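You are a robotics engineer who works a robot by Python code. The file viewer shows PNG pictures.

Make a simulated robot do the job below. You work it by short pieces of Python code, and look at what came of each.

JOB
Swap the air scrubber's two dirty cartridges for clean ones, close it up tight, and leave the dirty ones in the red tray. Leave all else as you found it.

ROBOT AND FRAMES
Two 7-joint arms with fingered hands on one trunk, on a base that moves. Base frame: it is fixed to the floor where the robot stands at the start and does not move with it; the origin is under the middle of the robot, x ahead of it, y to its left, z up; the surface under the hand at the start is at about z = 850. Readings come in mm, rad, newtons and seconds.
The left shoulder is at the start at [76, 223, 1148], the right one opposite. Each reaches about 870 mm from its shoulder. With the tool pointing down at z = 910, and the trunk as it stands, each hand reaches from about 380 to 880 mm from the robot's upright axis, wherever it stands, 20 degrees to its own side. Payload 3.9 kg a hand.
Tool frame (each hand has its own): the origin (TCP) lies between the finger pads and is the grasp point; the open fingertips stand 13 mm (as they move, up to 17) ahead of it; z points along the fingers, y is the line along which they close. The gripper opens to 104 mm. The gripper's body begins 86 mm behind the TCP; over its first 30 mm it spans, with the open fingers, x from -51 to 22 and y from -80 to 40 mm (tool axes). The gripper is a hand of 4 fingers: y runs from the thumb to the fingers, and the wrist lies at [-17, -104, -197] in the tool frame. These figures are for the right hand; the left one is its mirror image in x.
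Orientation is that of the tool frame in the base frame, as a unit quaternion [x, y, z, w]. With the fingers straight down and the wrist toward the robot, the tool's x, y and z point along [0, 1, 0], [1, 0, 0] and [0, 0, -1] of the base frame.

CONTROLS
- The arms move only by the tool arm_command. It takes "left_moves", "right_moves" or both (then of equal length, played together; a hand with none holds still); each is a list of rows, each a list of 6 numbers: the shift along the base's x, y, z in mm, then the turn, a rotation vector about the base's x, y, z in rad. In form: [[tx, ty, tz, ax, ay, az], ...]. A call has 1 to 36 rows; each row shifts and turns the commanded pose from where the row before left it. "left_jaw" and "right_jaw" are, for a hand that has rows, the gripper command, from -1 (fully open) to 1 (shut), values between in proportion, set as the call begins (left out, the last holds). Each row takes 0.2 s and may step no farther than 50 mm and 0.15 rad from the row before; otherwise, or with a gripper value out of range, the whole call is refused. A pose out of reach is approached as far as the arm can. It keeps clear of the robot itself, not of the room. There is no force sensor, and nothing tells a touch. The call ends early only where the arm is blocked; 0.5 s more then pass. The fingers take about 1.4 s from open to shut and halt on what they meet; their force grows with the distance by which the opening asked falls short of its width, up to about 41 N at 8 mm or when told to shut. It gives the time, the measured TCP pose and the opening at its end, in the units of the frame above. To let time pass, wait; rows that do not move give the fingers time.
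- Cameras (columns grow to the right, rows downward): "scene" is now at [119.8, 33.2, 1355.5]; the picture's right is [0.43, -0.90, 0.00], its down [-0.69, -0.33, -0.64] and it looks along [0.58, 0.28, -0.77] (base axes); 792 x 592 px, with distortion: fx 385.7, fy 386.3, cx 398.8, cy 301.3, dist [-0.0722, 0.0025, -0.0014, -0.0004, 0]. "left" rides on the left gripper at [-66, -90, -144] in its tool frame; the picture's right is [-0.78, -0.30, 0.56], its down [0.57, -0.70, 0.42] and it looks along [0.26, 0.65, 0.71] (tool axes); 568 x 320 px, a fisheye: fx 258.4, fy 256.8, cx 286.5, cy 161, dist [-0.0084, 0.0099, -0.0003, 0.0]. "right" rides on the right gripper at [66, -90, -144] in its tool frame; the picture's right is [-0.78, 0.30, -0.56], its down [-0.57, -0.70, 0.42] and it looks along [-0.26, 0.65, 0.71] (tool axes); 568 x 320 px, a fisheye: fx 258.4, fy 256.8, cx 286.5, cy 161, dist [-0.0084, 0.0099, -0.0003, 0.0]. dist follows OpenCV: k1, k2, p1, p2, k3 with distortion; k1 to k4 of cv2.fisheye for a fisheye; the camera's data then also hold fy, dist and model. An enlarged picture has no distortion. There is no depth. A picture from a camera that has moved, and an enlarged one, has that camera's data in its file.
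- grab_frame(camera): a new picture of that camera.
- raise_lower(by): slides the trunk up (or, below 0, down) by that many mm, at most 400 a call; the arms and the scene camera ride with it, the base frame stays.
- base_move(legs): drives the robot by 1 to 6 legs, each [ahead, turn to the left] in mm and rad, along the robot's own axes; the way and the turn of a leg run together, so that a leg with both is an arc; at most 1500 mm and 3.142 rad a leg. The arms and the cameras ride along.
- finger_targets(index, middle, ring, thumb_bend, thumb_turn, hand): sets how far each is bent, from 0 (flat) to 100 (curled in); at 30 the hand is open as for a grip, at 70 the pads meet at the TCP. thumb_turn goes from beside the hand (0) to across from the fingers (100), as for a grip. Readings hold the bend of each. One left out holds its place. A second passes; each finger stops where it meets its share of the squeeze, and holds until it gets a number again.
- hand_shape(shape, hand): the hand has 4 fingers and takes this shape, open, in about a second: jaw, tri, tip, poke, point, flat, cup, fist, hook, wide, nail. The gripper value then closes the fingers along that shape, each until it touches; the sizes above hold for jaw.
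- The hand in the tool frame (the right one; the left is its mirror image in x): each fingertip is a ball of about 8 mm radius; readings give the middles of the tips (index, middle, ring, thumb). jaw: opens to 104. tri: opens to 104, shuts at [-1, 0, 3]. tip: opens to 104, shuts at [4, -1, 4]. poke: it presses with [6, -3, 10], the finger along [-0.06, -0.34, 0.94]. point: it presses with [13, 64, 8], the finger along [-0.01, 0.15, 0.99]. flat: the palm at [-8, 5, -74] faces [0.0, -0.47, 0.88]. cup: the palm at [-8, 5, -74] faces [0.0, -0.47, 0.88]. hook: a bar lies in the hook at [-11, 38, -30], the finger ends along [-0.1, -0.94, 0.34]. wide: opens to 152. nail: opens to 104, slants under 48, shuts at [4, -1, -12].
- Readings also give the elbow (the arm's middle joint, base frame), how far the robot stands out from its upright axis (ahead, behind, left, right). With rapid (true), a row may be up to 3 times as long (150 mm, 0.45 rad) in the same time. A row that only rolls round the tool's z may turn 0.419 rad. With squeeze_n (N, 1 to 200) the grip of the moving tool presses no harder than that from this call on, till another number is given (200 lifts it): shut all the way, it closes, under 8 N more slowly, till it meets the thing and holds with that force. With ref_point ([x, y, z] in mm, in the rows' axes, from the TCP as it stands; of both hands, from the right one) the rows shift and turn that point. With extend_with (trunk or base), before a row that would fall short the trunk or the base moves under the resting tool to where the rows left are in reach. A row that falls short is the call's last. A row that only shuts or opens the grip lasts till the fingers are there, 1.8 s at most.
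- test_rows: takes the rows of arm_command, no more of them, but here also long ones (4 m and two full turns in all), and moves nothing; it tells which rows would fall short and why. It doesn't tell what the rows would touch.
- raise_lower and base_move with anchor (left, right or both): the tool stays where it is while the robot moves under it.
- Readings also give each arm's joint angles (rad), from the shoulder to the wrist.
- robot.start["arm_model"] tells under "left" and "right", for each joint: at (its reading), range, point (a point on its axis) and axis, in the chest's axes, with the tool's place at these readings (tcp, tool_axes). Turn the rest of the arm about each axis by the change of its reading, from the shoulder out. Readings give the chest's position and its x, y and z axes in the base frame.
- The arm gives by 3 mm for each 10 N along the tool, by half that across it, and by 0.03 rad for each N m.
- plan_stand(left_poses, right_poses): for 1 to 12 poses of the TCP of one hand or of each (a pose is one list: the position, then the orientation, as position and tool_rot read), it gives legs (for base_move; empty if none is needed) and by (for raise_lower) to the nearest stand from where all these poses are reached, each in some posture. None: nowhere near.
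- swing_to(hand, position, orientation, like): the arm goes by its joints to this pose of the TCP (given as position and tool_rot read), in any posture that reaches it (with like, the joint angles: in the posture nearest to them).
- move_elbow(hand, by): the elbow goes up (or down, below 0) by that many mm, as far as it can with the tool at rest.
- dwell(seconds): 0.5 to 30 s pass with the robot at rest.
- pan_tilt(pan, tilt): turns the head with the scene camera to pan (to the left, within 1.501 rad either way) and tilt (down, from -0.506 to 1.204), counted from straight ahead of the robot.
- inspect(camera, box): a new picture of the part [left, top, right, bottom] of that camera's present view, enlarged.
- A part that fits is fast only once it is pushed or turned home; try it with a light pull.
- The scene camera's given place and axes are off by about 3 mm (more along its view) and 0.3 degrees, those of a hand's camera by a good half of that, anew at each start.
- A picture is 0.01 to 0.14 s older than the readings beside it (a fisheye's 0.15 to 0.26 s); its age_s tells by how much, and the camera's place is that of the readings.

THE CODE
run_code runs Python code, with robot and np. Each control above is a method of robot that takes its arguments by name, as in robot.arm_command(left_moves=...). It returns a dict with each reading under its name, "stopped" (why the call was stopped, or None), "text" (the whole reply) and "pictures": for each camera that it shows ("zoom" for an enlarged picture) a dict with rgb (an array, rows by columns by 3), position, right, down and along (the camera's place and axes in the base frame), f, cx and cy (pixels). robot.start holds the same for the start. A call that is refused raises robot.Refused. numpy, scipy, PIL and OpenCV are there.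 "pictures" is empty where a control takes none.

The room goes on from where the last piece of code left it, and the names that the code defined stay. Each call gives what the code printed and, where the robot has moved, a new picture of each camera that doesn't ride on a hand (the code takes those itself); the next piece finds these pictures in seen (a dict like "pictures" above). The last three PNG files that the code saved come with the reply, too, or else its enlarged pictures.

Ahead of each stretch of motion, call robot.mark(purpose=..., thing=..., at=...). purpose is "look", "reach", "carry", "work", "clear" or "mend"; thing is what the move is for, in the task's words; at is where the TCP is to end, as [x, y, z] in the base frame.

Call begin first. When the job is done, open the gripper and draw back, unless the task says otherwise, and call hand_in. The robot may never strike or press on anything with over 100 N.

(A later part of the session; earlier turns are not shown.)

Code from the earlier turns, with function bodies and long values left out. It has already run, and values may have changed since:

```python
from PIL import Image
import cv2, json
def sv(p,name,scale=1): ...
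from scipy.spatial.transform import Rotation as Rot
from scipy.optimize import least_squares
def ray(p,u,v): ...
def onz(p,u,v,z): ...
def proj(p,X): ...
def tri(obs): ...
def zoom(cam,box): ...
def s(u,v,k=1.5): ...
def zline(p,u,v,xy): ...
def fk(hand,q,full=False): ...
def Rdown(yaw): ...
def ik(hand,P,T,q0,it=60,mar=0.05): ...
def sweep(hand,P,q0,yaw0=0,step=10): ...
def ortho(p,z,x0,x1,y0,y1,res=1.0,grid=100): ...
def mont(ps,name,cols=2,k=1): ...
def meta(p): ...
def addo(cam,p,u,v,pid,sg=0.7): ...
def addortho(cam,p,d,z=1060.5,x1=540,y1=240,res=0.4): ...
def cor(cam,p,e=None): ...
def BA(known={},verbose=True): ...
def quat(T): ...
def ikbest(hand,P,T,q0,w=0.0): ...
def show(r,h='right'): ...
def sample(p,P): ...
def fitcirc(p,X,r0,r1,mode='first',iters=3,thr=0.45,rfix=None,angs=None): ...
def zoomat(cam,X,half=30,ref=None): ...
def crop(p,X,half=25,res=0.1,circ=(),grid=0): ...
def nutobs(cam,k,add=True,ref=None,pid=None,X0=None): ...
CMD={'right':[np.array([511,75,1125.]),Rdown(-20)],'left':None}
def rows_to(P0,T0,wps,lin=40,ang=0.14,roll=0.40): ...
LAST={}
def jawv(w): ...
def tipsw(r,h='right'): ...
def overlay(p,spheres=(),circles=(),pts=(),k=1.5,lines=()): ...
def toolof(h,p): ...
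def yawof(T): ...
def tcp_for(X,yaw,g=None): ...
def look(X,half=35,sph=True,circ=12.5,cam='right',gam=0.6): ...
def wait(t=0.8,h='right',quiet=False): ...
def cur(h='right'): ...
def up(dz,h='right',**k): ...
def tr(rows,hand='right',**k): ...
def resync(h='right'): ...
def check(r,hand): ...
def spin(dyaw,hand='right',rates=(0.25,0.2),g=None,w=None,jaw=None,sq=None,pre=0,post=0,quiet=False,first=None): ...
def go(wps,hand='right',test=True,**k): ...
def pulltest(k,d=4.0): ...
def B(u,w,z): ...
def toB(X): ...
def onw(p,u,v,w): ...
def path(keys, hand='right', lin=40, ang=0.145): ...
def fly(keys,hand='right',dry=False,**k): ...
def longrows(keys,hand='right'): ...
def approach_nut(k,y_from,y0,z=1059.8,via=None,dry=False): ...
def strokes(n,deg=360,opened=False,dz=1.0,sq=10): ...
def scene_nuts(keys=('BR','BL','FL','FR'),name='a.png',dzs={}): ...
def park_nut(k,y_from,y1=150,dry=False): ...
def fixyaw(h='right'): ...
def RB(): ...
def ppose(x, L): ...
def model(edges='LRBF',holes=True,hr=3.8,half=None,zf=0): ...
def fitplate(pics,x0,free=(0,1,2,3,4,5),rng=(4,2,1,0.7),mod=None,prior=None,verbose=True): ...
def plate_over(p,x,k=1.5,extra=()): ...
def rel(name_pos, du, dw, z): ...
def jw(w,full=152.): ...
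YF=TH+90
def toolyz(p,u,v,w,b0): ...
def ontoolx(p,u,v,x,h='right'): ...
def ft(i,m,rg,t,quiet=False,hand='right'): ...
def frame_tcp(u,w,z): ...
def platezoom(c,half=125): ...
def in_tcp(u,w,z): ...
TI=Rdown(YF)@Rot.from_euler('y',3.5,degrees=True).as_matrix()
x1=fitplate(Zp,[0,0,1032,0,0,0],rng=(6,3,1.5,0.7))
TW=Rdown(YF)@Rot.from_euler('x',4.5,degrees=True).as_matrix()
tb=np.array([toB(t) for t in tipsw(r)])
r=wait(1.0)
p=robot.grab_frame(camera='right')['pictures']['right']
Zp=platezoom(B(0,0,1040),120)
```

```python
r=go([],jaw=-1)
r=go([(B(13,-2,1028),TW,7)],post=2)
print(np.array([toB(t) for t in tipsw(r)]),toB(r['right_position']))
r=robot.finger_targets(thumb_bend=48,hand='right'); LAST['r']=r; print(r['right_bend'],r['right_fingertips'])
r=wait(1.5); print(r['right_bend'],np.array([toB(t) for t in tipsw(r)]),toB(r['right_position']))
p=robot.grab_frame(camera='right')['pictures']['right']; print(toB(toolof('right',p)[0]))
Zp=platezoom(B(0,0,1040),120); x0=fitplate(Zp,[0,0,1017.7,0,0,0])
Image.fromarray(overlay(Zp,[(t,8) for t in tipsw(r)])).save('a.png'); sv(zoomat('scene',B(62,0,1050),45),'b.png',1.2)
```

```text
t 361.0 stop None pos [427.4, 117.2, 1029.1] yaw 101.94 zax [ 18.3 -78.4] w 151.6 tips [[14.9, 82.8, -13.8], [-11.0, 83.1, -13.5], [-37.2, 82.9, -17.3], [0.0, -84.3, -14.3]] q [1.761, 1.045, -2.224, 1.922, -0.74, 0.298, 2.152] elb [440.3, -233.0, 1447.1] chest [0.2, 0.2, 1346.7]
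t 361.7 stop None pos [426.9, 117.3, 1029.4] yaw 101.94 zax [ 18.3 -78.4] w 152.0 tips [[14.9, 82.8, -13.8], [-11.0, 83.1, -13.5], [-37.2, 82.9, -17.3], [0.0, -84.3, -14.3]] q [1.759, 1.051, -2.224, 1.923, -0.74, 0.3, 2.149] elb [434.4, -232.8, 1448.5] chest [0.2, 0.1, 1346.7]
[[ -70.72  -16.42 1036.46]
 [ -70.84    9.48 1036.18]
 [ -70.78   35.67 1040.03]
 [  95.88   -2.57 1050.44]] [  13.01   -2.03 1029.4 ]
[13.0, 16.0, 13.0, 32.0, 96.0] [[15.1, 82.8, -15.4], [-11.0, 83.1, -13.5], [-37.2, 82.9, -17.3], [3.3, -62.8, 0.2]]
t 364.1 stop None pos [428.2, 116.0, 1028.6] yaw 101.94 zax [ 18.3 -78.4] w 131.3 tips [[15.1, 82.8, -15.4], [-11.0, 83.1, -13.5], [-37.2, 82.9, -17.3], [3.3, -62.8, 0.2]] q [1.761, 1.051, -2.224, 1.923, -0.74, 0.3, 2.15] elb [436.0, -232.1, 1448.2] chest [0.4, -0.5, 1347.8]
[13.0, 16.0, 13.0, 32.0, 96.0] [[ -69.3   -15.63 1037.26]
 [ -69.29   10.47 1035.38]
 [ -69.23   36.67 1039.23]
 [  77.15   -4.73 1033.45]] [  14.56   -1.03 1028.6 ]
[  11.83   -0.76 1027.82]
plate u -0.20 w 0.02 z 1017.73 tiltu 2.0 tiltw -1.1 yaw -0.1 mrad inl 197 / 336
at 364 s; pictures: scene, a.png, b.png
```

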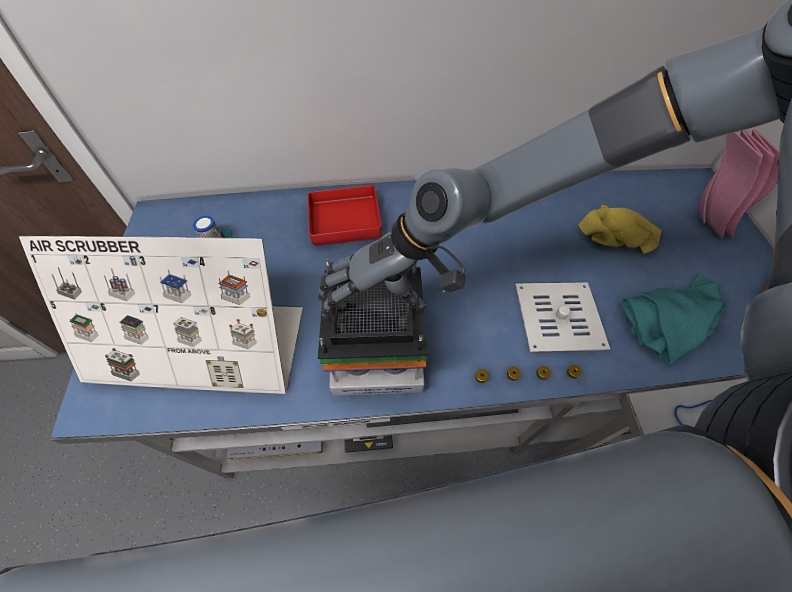

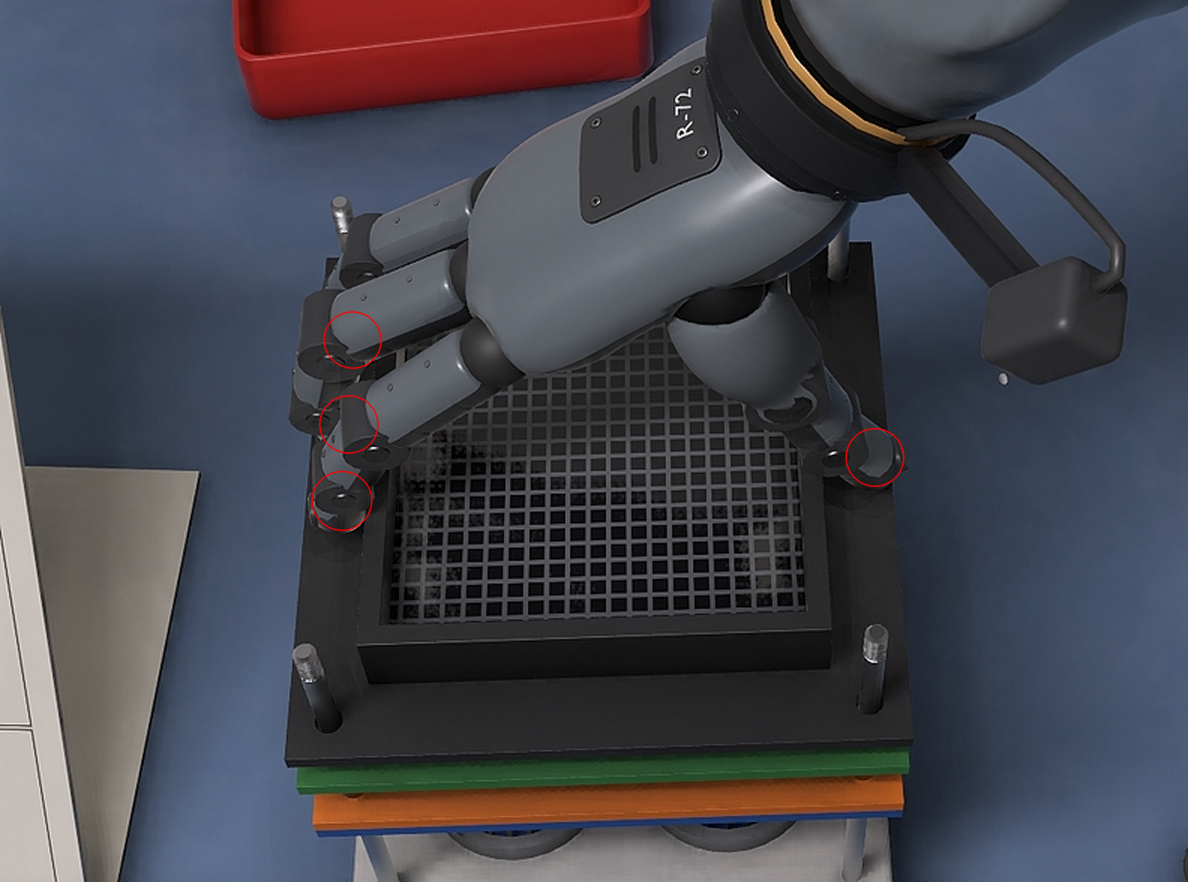

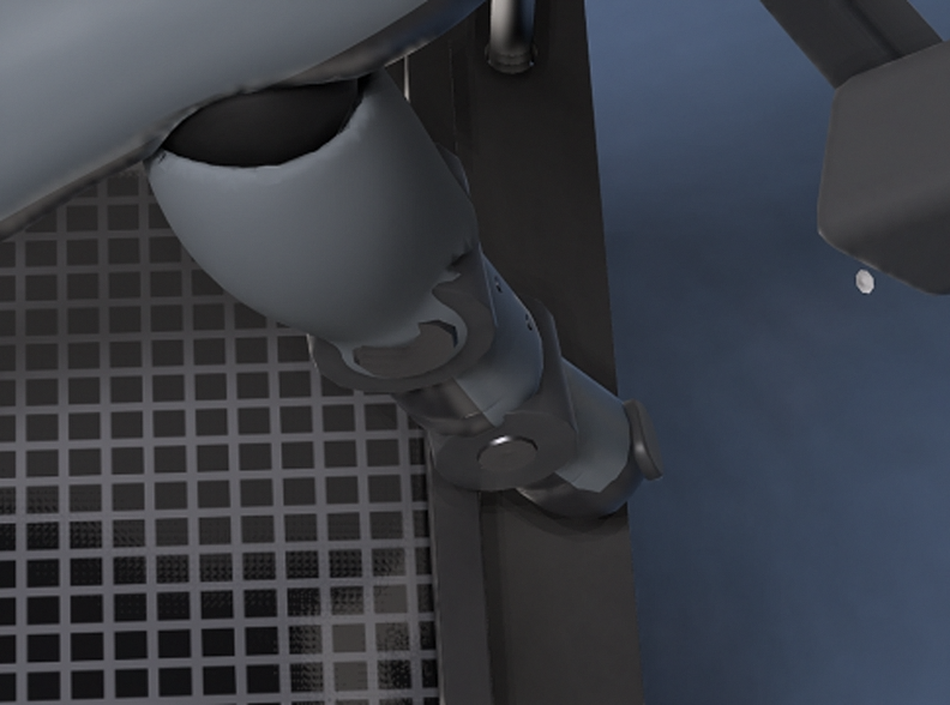

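```python
def thumb(b):
    r=robot.finger_targets(thumb_bend=b,hand='right'); LAST['r']=r; print('thumb',b,r['time_s'],r['right_bend'],r['right_fingertips'])
def state(name=None):
    r=LAST['r']; print(r['right_bend'],np.array([toB(t) for t in tipsw(r)]),'tcp',toB(r['right_position']),'cmd',toB(cur()))
    p=robot.grab_frame(camera='right')['pictures']['right']; print('cam tcp',toB(toolof('right',p)[0]),'cam in cmd frame',(p['position']-cur())@CMD['right'][1])
r=go([(B(14,-2,1028),TW)],sq=200)
thumb(25); wait(0.7,quiet=True); state()
a=zoomat('scene',B(62,0,1050),45)
thumb(48); wait(1.0,quiet=True); state()
b=zoomat('scene',B(62,0,1050),45)
mont([a,b],'a.png')
```

```text
t 364.9 stop None pos [428.3, 115.7, 1028.8] yaw 101.94 zax [ 20.2 -78.2] w 130.5 tips [[15.1, 82.8, -15.4], [-11.0, 83.1, -13.5], [-37.2, 82.9, -17.3], [1.6, -61.4, 1.0]] q [1.761, 1.054, -2.224, 1.925, -0.74, 0.302, 2.147] elb [436.9, -236.0, 1443.5] chest [-0.2, -0.1, 1347.2]
thumb 25 365.9 [13.0, 16.0, 13.0, 24.0, 96.0] [[15.7, 84.0, -15.5], [-11.0, 83.1, -13.5], [-37.2, 82.9, -17.3], [1.3, -71.4, -3.2]]
[13.0, 16.0, 13.0, 22.0, 96.0] [[ -70.08  -16.11 1037.16]
 [ -68.86   10.58 1035.28]
 [ -68.8    36.78 1039.13]
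 [  85.88   -2.58 1038.84]] tcp [  14.99   -0.92 1028.5 ] cmd [  14.   -2. 1028.]
cam tcp [  12.19   -0.67 1027.71] cam in cmd frame [  66.25  -88.09 -144.53]
thumb 48 367.6 [12.0, 15.0, 12.0, 14.0, 96.0] [[15.0, 84.9, -16.1], [-11.0, 83.1, -13.5], [-37.5, 84.3, -16.8], [3.2, -61.2, -0.4]]
[12.0, 15.0, 12.0, 16.0, 96.0] [[ -70.08  -15.06 1037.55]
 [ -69.12   10.43 1035.24]
 [ -70.43   36.94 1038.46]
 [  75.55   -3.76 1033.65]] tcp [  14.75   -1.08 1028.8 ] cmd [  14.   -2. 1028.]
cam tcp [  13.32   -1.67 1028.62] cam in cmd frame [  67.21  -88.79 -145.68]
at 369 s; pictures: scene, a.png
```

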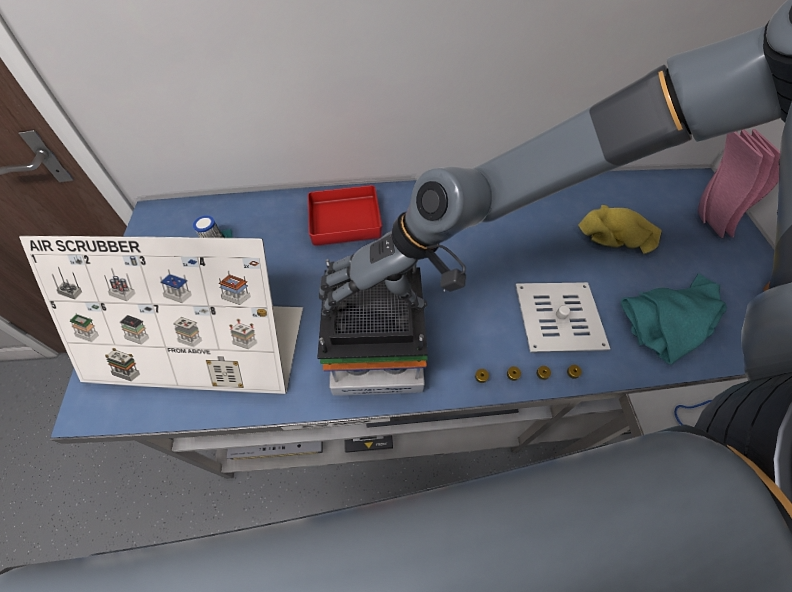

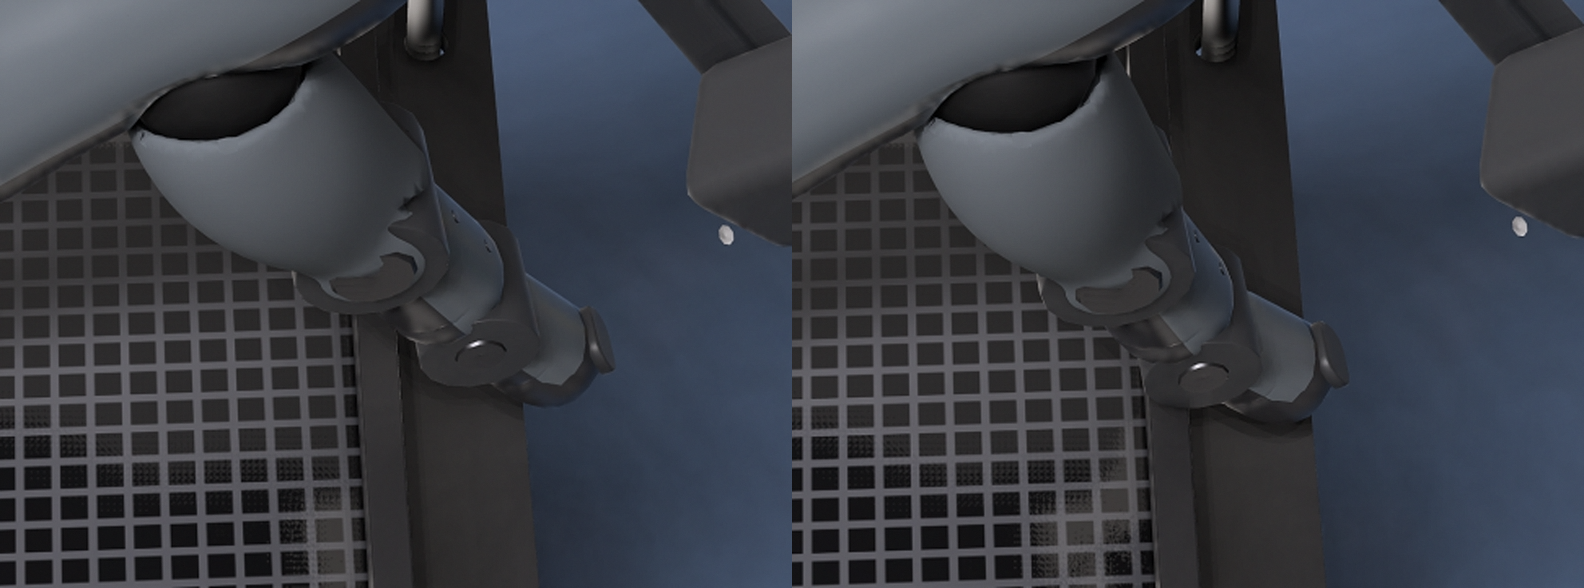

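```python
r=go([(cur()+[0,0,8],None,2)],post=1); wait(0.5,quiet=True); state()
Zp=platezoom(B(0,0,1040),120); x1=fitplate(Zp,[0,0,1022,0,0,0],rng=(5,3,1.5,0.7))
Image.fromarray(plate_over(Zp,x1)).save('a.png')
```

```text
t 370.1 stop None pos [427.8, 115.6, 1037.2] yaw 101.94 zax [ 18.3 -78.4] w 126.4 tips [[14.2, 83.0, -15.3], [-11.0, 83.1, -13.5], [-37.1, 82.3, -16.6], [4.2, -56.1, 1.6]] q [1.782, 1.066, -2.227, 1.937, -0.738, 0.314, 2.154] elb [432.9, -234.9, 1451.8] chest [-0.0, -0.5, 1347.2]
[13.0, 15.0, 13.0, 13.0, 96.0] [[ -68.92  -15.22 1045.85]
 [ -68.77    9.98 1044.08]
 [ -68.11   36.08 1047.28]
 [  70.85   -5.1  1041.2 ]] tcp [  15.1    -1.36 1037.3 ] cmd [  14.   -2. 1036.]
cam tcp [  13.62   -1.24 1036.7 ] cam in cmd frame [  66.46  -90.05 -145.28]
plate u -0.99 w 0.07 z 1019.63 tiltu 37.3 tiltw 9.8 yaw 4.2 mrad inl 147 / 336
at 371 s; pictures: scene, a.png
```

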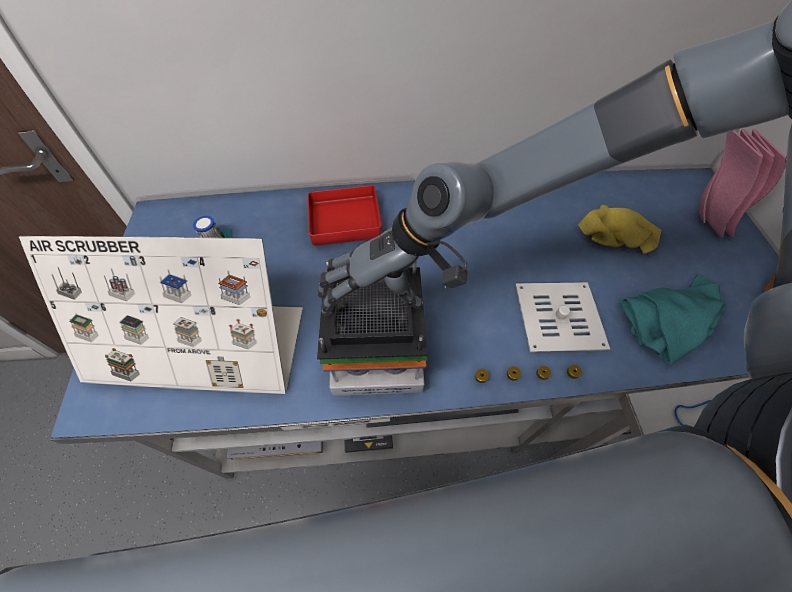

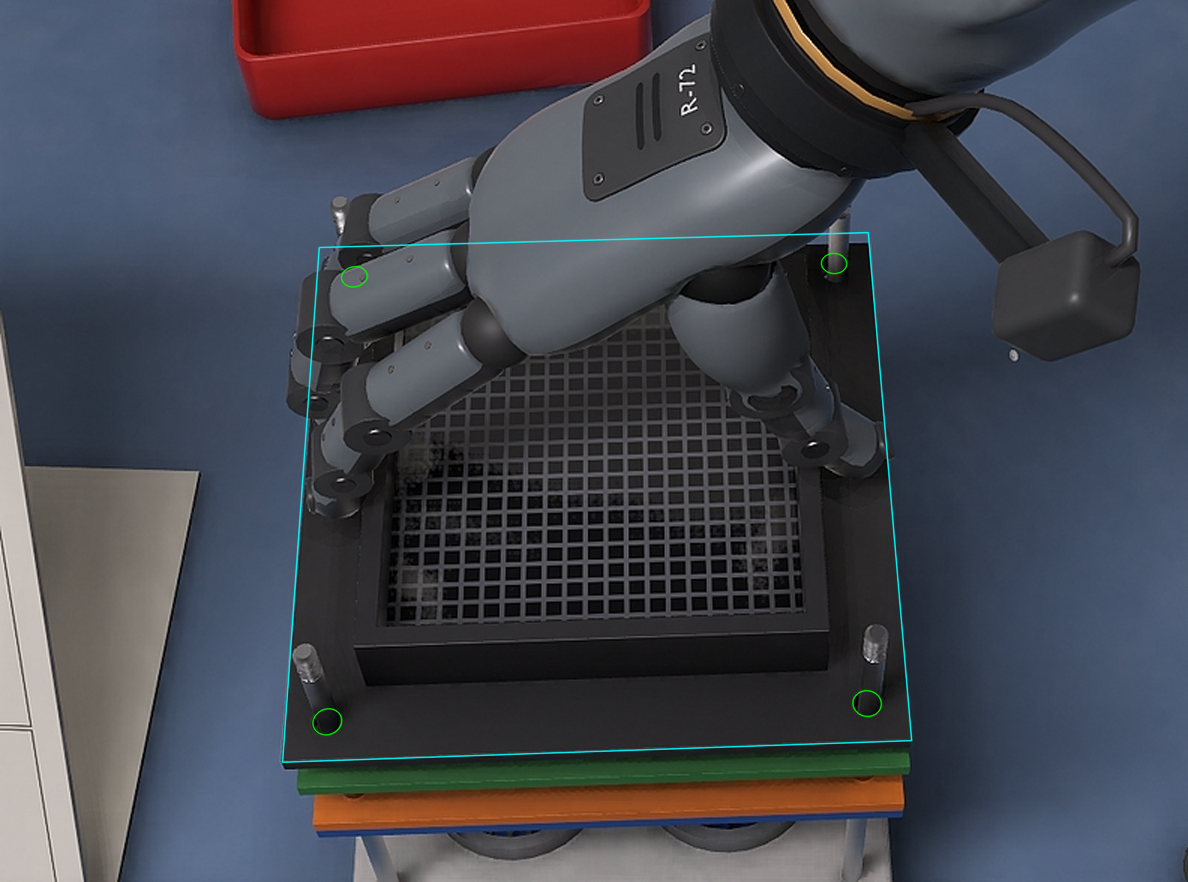

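```python
robot.mark(purpose='reach',thing='black filter frame, by its right wall',at=[439,73,1040])
r=go([(B(20,-2,1066),TW,15)],jaw=-1,quiet=True)
r=robot.hand_shape(shape='tri',hand='right'); LAST['r']=r
def TP(tilt,yaw=None): return Rdown(YF if yaw is None else yaw)@Rot.from_euler('x',-tilt,degrees=True).as_matrix()
r=go([(B(58,-1,1062),TP(8),12),(B(58,-1,1048),TP(8),5)],w=28,post=1)
print(np.array([toB(t) for t in tipsw(r)]))
r=go([(B(58,-1,1040),TP(8),4)],post=1); state()
r=go([],jaw=1,sq=200); wait(0.8,quiet=True); state()
Zp=platezoom(B(0,0,1040),120); x0=fitplate(Zp,[0,0,1017.7,0,0,0])
Image.fromarray(overlay(Zp,[(t,8) for t in tipsw(LAST['r'])])).save('a.png'); sv(zoomat('right',B(59,0,1036),45),'b.png',1.5)
```

```text
t 374.5 stop None pos [438.5, 71.8, 1049.1] yaw 102.21 zax [-26.1 131.7] w 28.7 tips [[9.0, 20.9, 3.8], [-11.2, 22.1, 3.4], [-30.4, -6.0, -54.2], [0.0, -23.1, 2.9]] q [1.428, 1.395, -1.972, 2.033, -0.572, 0.368, 1.696] elb [398.7, -335.2, 1402.8] chest [-0.1, -0.5, 1347.2]
[[  38.7    -9.34 1048.12]
 [  37.6    10.86 1048.72]
 [  73.22   29.86 1102.07]
 [  82.44   -0.42 1043.13]]
t 375.3 stop None pos [437.4, 72.6, 1038.7] yaw 102.09 zax [-25.8 129.8] w 29.1 tips [[8.7, 21.8, 4.2], [-11.2, 22.1, 3.4], [-30.4, -6.0, -54.2], [0.0, -23.1, 2.9]] q [1.403, 1.381, -1.965, 2.021, -0.567, 0.358, 1.679] elb [402.0, -334.2, 1400.5] chest [0.1, -0.1, 1347.2]
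[60.0, 59.0, 95.0, 59.0, 100.0] [[  36.72   -9.9  1037.4 ]
 [  36.61   10.   1038.28]
 [  72.16   28.95 1091.69]
 [  81.44   -1.37 1032.77]] tcp [  58.92   -1.29 1038.7 ] cmd [  58.   -1. 1040.]
cam tcp [  56.31   -0.72 1038.54] cam in cmd frame [  66.9   -88.29 -143.28]
t 377.4 stop None pos [437.4, 72.6, 1038.7] yaw 102.09 zax [-26.  131.7] w 1.1 tips [[6.4, 8.5, 3.9], [-10.6, 8.7, 3.0], [-29.8, -6.6, -59.2], [-0.4, -6.5, 1.9]] q [1.401, 1.381, -1.965, 2.021, -0.565, 0.36, 1.677] elb [402.0, -334.2, 1400.5] chest [0.1, -0.4, 1347.2]
[70.0, 70.0, 100.0, 69.0, 100.0] [[  49.95   -7.65 1035.96]
 [  49.94    9.35 1036.92]
 [  73.08   28.82 1101.45]
 [  65.11   -0.91 1035.95]] tcp [  58.92   -1.29 1038.7 ] cmd [  58.   -1. 1040.]
cam tcp [  56.3    -0.74 1038.5 ] cam in cmd frame [  66.85  -88.53 -143.11]
plate u -0.92 w 0.24 z 1017.80 tiltu 0.4 tiltw -2.0 yaw 0.3 mrad inl 231 / 336
at 378 s; pictures: scene, a.png, b.png
```

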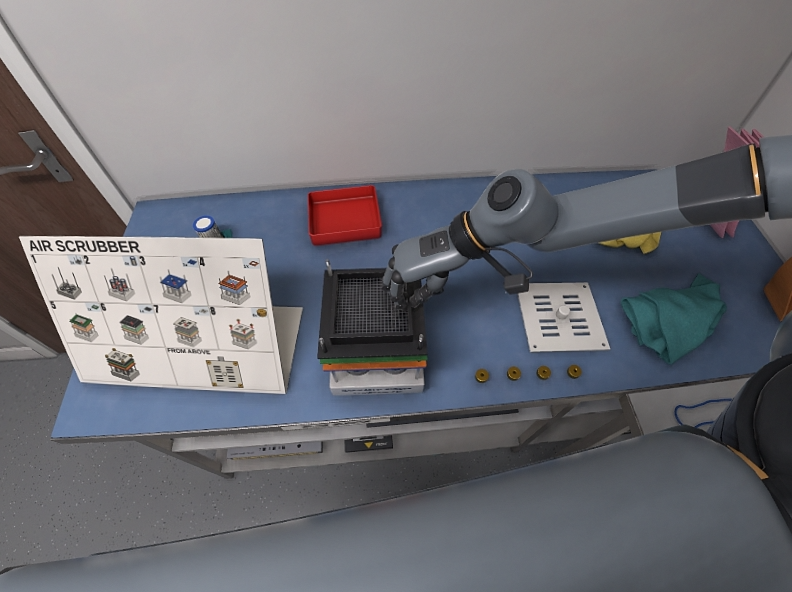

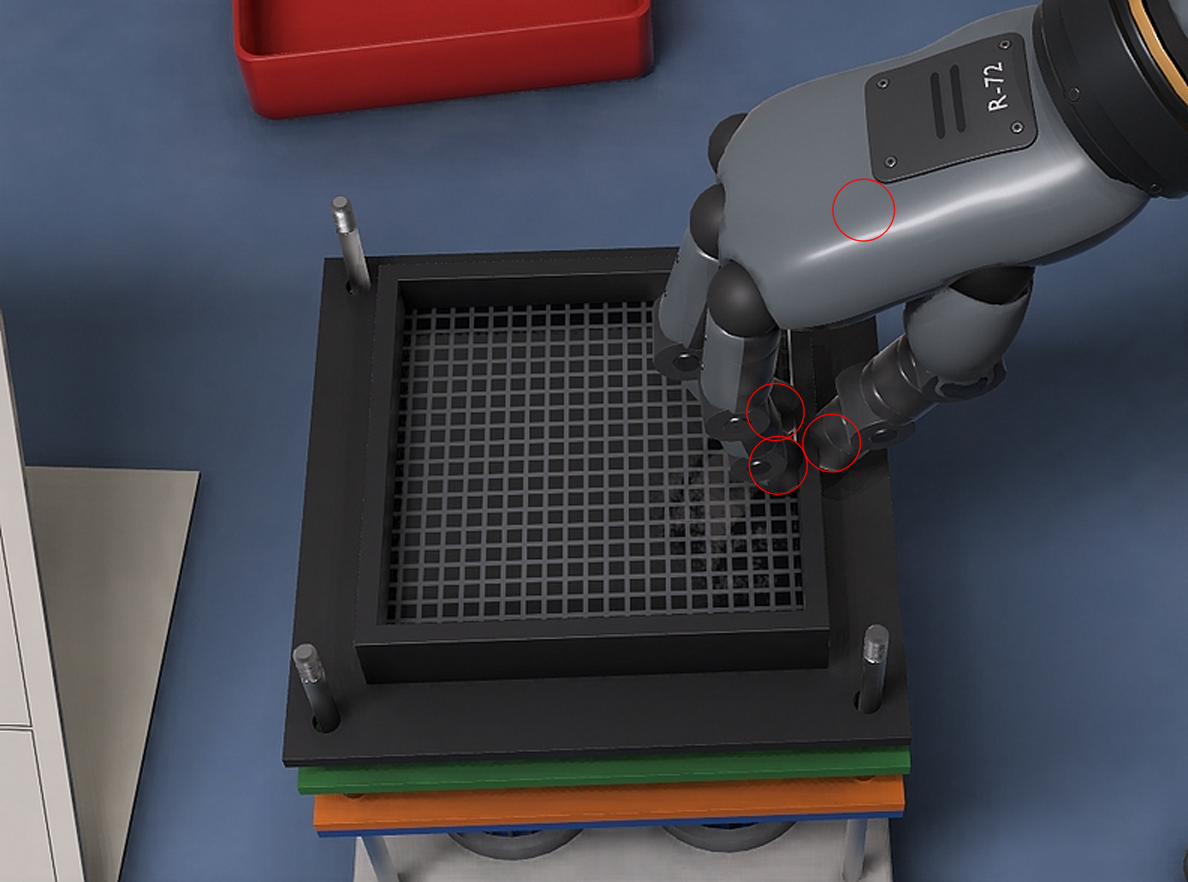

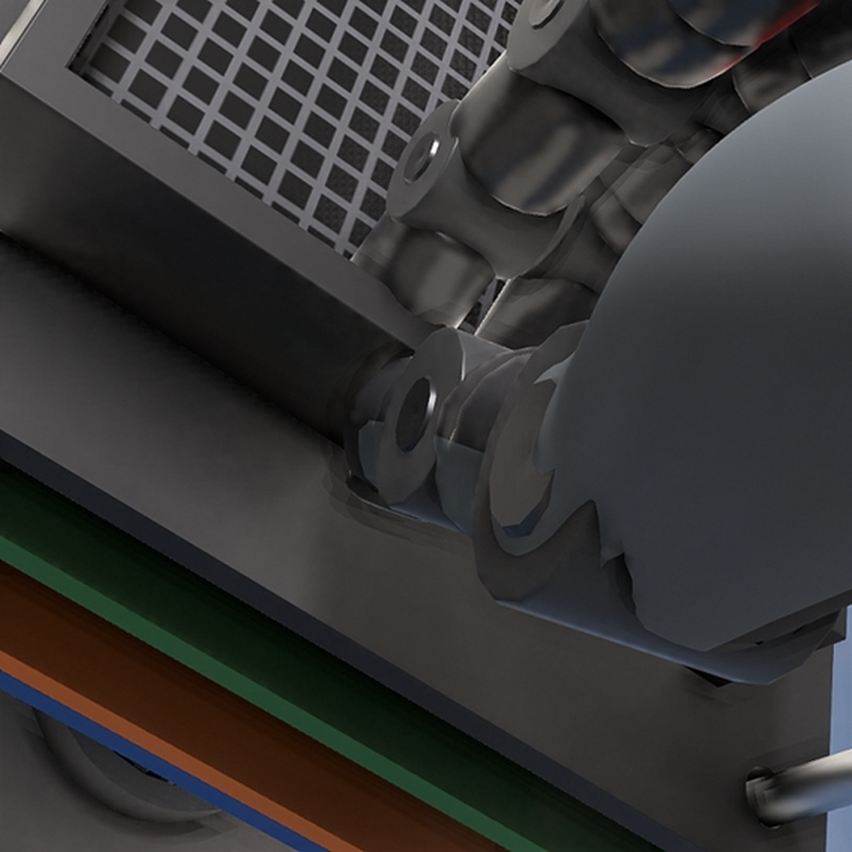

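```python
robot.mark(purpose='carry',thing='black filter frame to the bench',at=[560,-120,872])
r=go([(cur()+[0,0,10],None,3)],post=1); wait(0.5,quiet=True); state()
Zp=platezoom(B(0,0,1040),120)
for x_ in ([0,0,1027,0,0,0],[0,0,1022,0,-70,0]): x1=fitplate(Zp,x_,rng=(4,2,1,0.7))
Image.fromarray(plate_over(Zp,x1)).save('a.png')
```

```text
t 379.2 stop None pos [437.5, 74.5, 1049.1] yaw 102.09 zax [-25.6 127.8] w 0.6 tips [[6.4, 8.5, 3.9], [-11.0, 7.5, 3.7], [-30.3, -5.5, -64.0], [-0.4, -6.5, 1.9]] q [1.435, 1.391, -1.974, 2.032, -0.576, 0.372, 1.705] elb [400.2, -333.9, 1402.9] chest [0.1, -0.0, 1347.2]
[70.0, 70.0, 100.0, 69.0, 100.0] [[  48.05   -7.06 1046.69]
 [  49.07   10.34 1046.8 ]
 [  71.3    29.45 1112.11]
 [  63.19   -0.26 1046.62]] tcp [  57.01   -0.67 1049.4 ] cmd [  58.   -1. 1050.]
cam tcp [  56.95    0.72 1048.47] cam in cmd frame [  65.24  -89.63 -142.97]
plate u -0.57 w 0.78 z 1023.12 tiltu 0.5 tiltw -84.1 yaw -0.4 mrad inl 218 / 336
plate u -0.57 w 0.76 z 1023.15 tiltu 0.4 tiltw -84.6 yaw -0.5 mrad inl 223 / 336
at 380 s; pictures: scene, a.png
```

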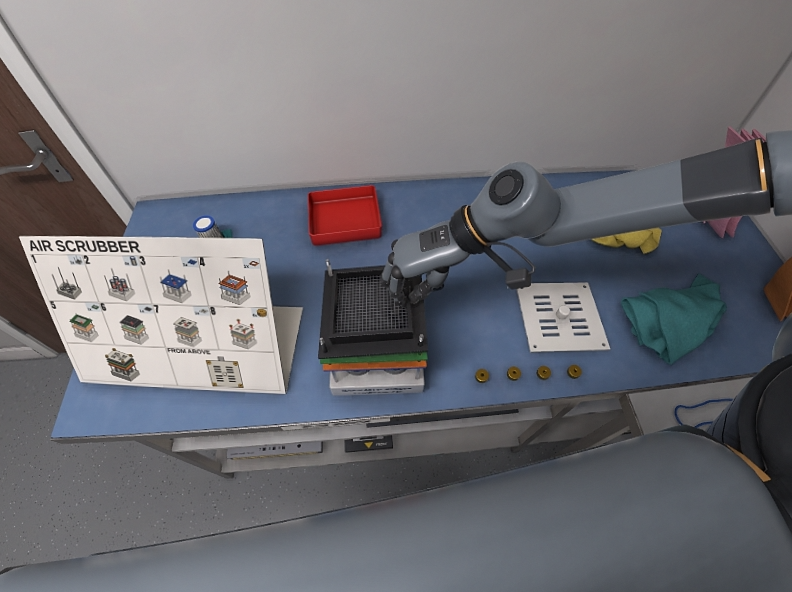

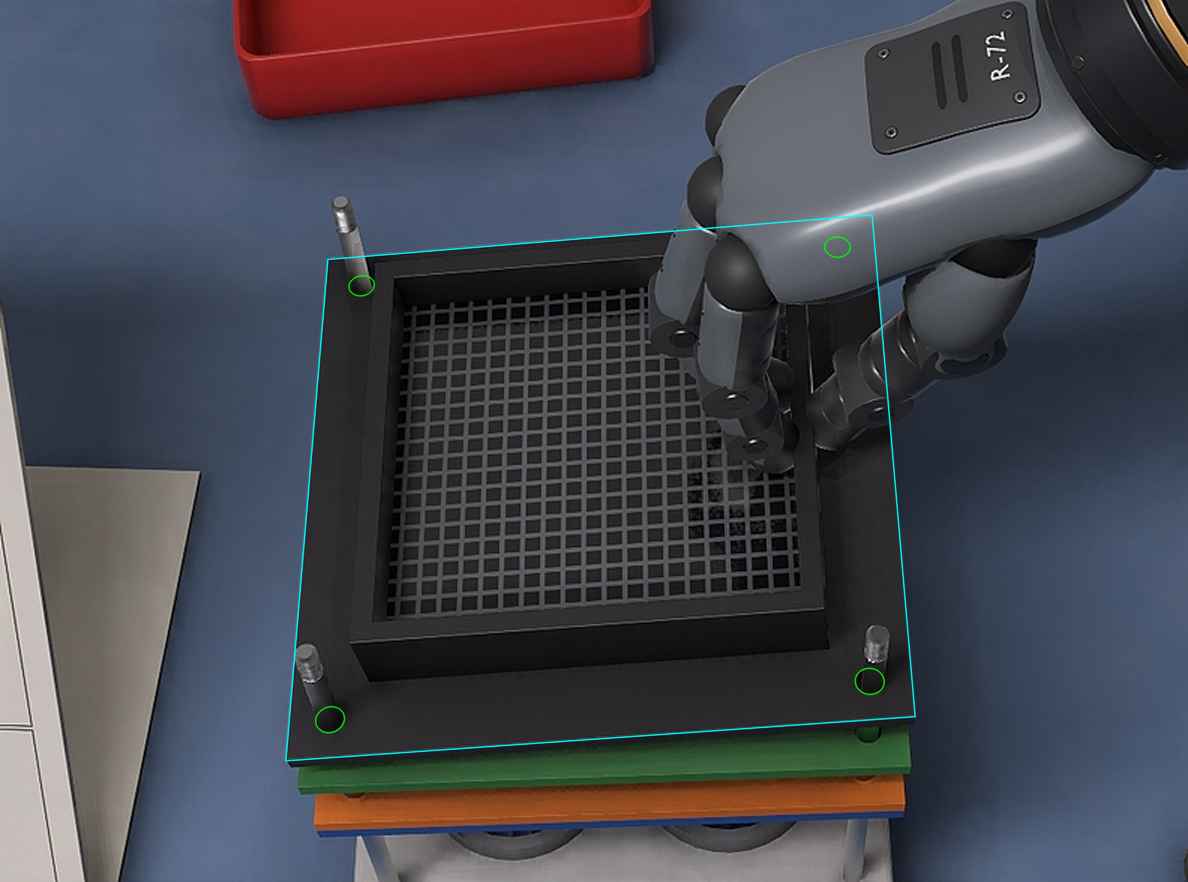

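```python
GP=np.array([0,1.0,3.0])
def tilt_to(tilt,dz=0,du=0):
    P0,T0=CMD['right']; c=P0+T0@GP; b=toB(c); c=B(b[0]+du,b[1],b[2]+dz); T1=TP(tilt)
    return go([(c-T1@GP,T1,3)],ang=0.04,post=1,quiet=True)
x1=[-0.6,0.8,1023.1,0,-84,0]
for t in (16,24):
    tilt_to(t); wait(0.5,quiet=True); print(t,LAST['r']['right_fingertips'],toB(LAST['r']['right_position']))
    Zp=platezoom(B(0,0,1040),120); x1=fitplate(Zp,x1,rng=(4,2,1,0.7))
    if x1[4]>-60: break
Image.fromarray(plate_over(Zp,x1)).save('a.png')
```

```text
16 [[7.2, 9.3, 3.8], [-10.6, 8.9, 4.0], [-29.8, -4.1, -64.9], [0.6, -7.3, 1.4]] [  59.36    0.25 1050.7 ]
plate u -0.29 w 0.59 z 1023.26 tiltu -13.6 tiltw -74.6 yaw -3.6 mrad inl 240 / 336
24 [[8.2, 9.1, 4.7], [-10.6, 8.9, 4.0], [-29.8, -4.1, -64.9], [0.6, -7.3, 1.4]] [  58.89    1.38 1049.7 ]
plate u -1.19 w -1.16 z 1028.95 tiltu -20.2 tiltw -28.6 yaw 0.3 mrad inl 152 / 336
at 383 s; pictures: scene, a.png
```

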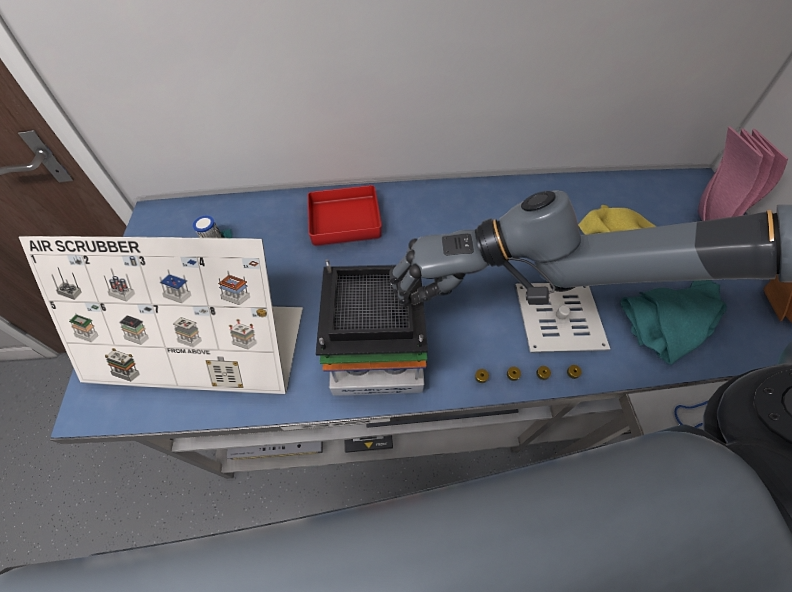

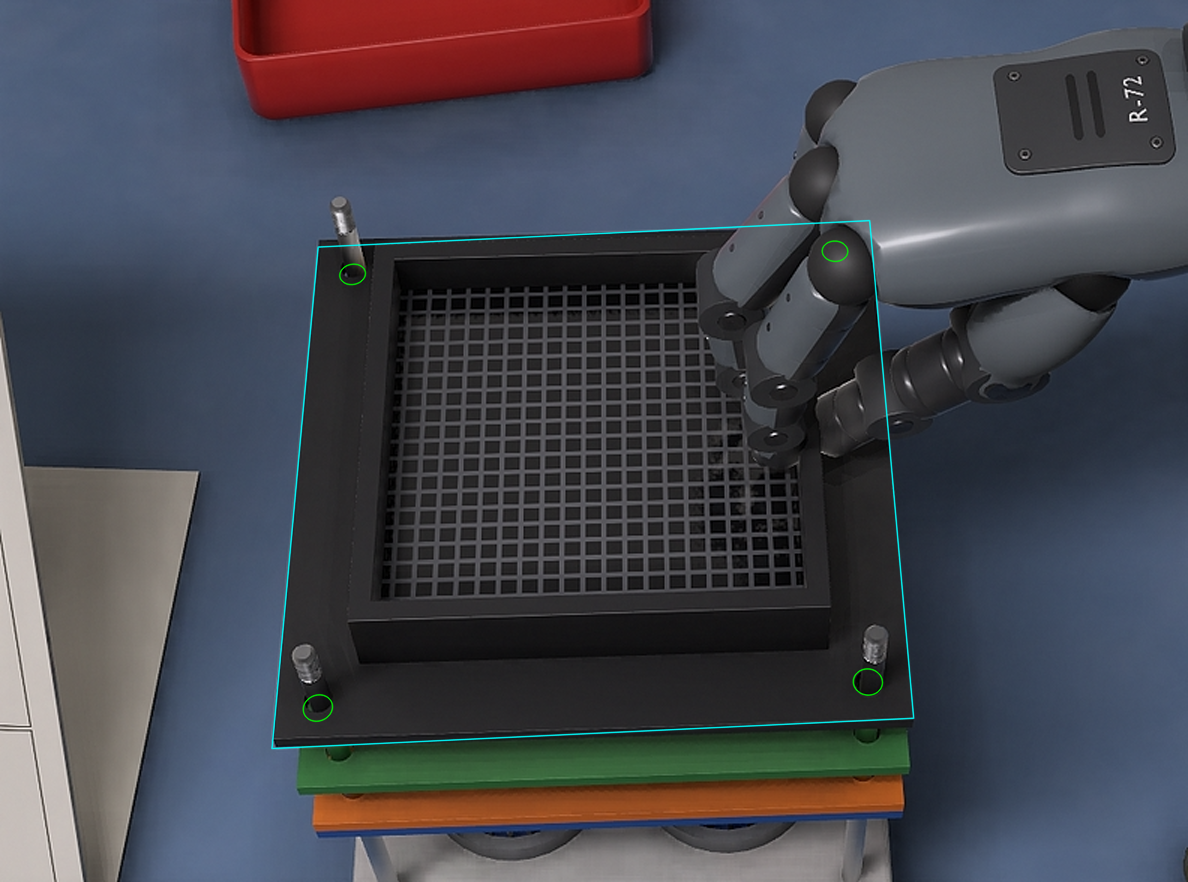

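```python
_fit=fitplate
def fitplate(pics,x0,free=(0,1,2,3,4,5),rng=(4,2,1,0.7),mod=None,prior=None,verbose=True,ret=False):
    L,Nn=mod or model(); x=np.array(x0,float); free=list(free)
    if isinstance(pics,dict): pics=[pics]
    for R_ in rng:
        ss=np.arange(-R_,R_+1e-6,0.05); idx=[];O=[];D=[]
        for p in pics:
            P=ppose(x,(L[:,None,:]+ss[None,:,None]*Nn[:,None,:]).reshape(-1,3)).reshape(len(L),len(ss),3)
            uv=proj(p,P.reshape(-1,3)).reshape(len(L),len(ss),2); H,W=p['rgb'].shape[:2]
            ins=((uv[...,0]>1)&(uv[...,0]<W-2)&(uv[...,1]>1)&(uv[...,1]<H-2)).all(1)
            I=cv2.GaussianBlur(sample(p,P),(0,0),sigmaX=2.5,sigmaY=0.01); g=np.linalg.norm(np.gradient(I,axis=1),axis=2)
            m=g.max(1,keepdims=True); pk=np.zeros_like(g,bool); pk[:,1:-1]=(g[:,1:-1]>=g[:,:-2])&(g[:,1:-1]>g[:,2:])
            pk&=(g>0.35*m)&(m>0.35); sc=np.where(pk,np.abs(ss)[None]/R_-g/np.maximum(m,1e-6),9); j=sc.argmin(1)
            ok=np.where(ins&pk.any(1))[0]; d=P[ok,j[ok]]-p['position']
            idx+=list(ok); O+=[p['position']]*len(ok); D+=list(d/np.linalg.norm(d,axis=1)[:,None])
        idx=np.array(idx); O=np.array(O); D=np.array(D); Tn=np.cross(Nn[idx],[0,0,1.])
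        def res(y):
            xx=x.copy(); xx[free]=y; P=ppose(xx,L[idx]); T=ppose(xx,L[idx]+Tn)-P; n=np.cross(D,T); n/=np.linalg.norm(n,axis=1)[:,None]
            return ((P-O)*n).sum(1)
        so=least_squares(res,x[free],loss='cauchy',f_scale=max(0.1,R_/8),x_scale=np.array([1,1,1,10,10,10.])[free]); x[free]=so.x
    n=int((np.abs(so.fun)<0.2).sum())
    if verbose: print('plate u %.2f w %.2f z %.2f tiltu %.1f tiltw %.1f yaw %.1f mrad'%tuple(x),'inl',n,'/',len(L)*len(pics))
    return (x,n) if ret else x
def fitbest(pics,x0,sd=(1,1,2.5,20,30,8),n=14,mod=None,free=(0,1,2,3,4,5)):
    rs=np.random.RandomState(0); best=None; mask=np.array([i in free for i in range(6)])
    for i in range(n):
        base=np.array(x0,float) if (best is None or i<n*0.6) else best[0]
        xs=base+(rs.randn(6)*sd*mask*(1 if i<n*0.6 else 0.5) if i else 0)
        try: r_=fitplate(pics,xs,free=free,rng=(3,1.5,0.8,0.6),mod=mod,verbose=False,ret=True)
        except Exception as e: continue
        if best is None or r_[1]>best[1]: best=r_
    print('plate u %.2f w %.2f z %.2f tiltu %.1f tiltw %.1f yaw %.1f mrad'%tuple(best[0]),'inl',best[1]); return best[0]
def framemodel(h,edges='LRBF'):
    L,N=model(edges); L=list(L); N=list(N)
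    for a in np.linspace(-52,52,30):
        L+=[[a,-56,h],[a,56,h],[-56,a,h],[a,-62,h]]; N+=[[0,1,0],[0,-1,0],[1,0,0],[0,-1,0]]
    return np.array(L),np.array(N)
MB=framemodel(23.3)
x1=fitbest(Zp,[-0.5,0,1028,0,0,0],mod=MB)
wait(2.0,quiet=True); Zp=platezoom(B(0,0,1040),120); x2=fitbest(Zp,x1,mod=MB)
Image.fromarray(plate_over(Zp,x2)).save('a.png')
```

```text
plate u -0.85 w 0.43 z 1027.48 tiltu -22.8 tiltw 4.8 yaw -0.8 mrad inl 341
plate u -0.96 w 0.58 z 1027.34 tiltu -21.6 tiltw 5.1 yaw -1.1 mrad inl 345
at 385 s; pictures: scene, a.png
```

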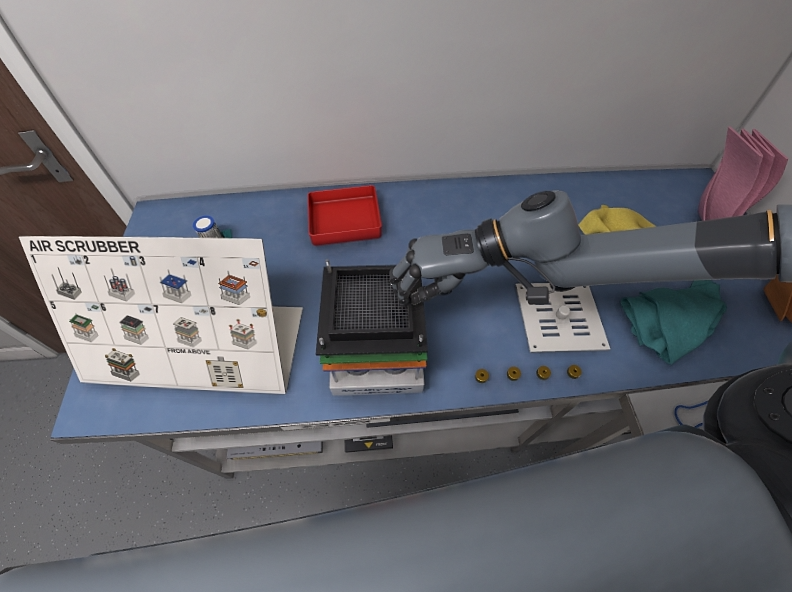

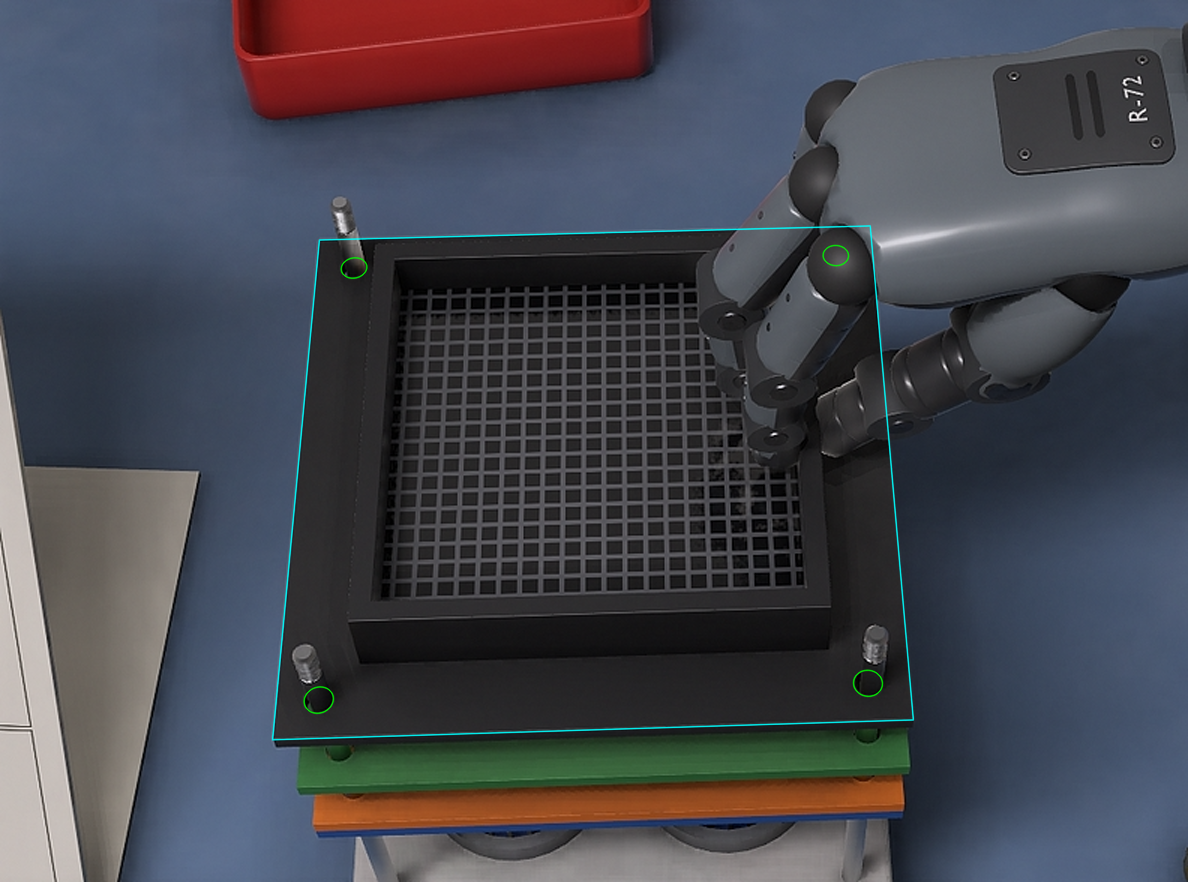

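```python
def Mof(x):
    R_=RB()@Rot.from_rotvec(np.array(x[3:6])/1000).as_matrix(); return ppose(x,[[0,0,0]])[0],R_
def target_for(x,xd,hand='right'):
    p,R_=Mof(x); pd,Rd=Mof(xd); D=Rd@R_.T; P0,T0=CMD[hand]; return pd+D@(P0-p),D@T0
def meas(x0,mod,half=120,t=0.5,sd=(1,1,2.5,20,30,8),save='a.png',n=14):
    if t: wait(t,quiet=True)
    Zp=platezoom(B(x0[0],x0[1],x0[2]+12),half); x=fitbest(Zp,x0,mod=mod,sd=sd,n=n); LAST['Z']=Zp
    if save: Image.fromarray(plate_over(Zp,x)).save(save)
    return x
P,T=target_for(x2,[-0.1,0,1040,-10,5,0]); r=go([(P,T,4)],post=1,quiet=True)
x=meas([0,0,1040,-10,5,0],MB)
if abs(x[4])<50 and x[2]>1037:
    P,T=target_for(x,[0,0,1052,-5,0,0]); r=go([(P,T,4),(P+[0,0,24],T,6)],post=1,quiet=True)
    x=meas([0,0,1076,-5,0,0],MB,sd=(2,2,3,20,40,20))
print(LAST['r']['right_fingertips'])
```

```text
plate u -0.37 w 0.03 z 1040.14 tiltu 9.4 tiltw -0.3 yaw -8.1 mrad inl 339
plate u 2.82 w -5.27 z 1077.30 tiltu -20.7 tiltw 14.4 yaw 7.4 mrad inl 120
[[8.0, 8.6, 4.3], [-11.0, 7.2, 3.8], [-29.8, -4.1, -64.9], [1.8, -6.9, 2.3]]
at 389 s; pictures: scene, a.png
```

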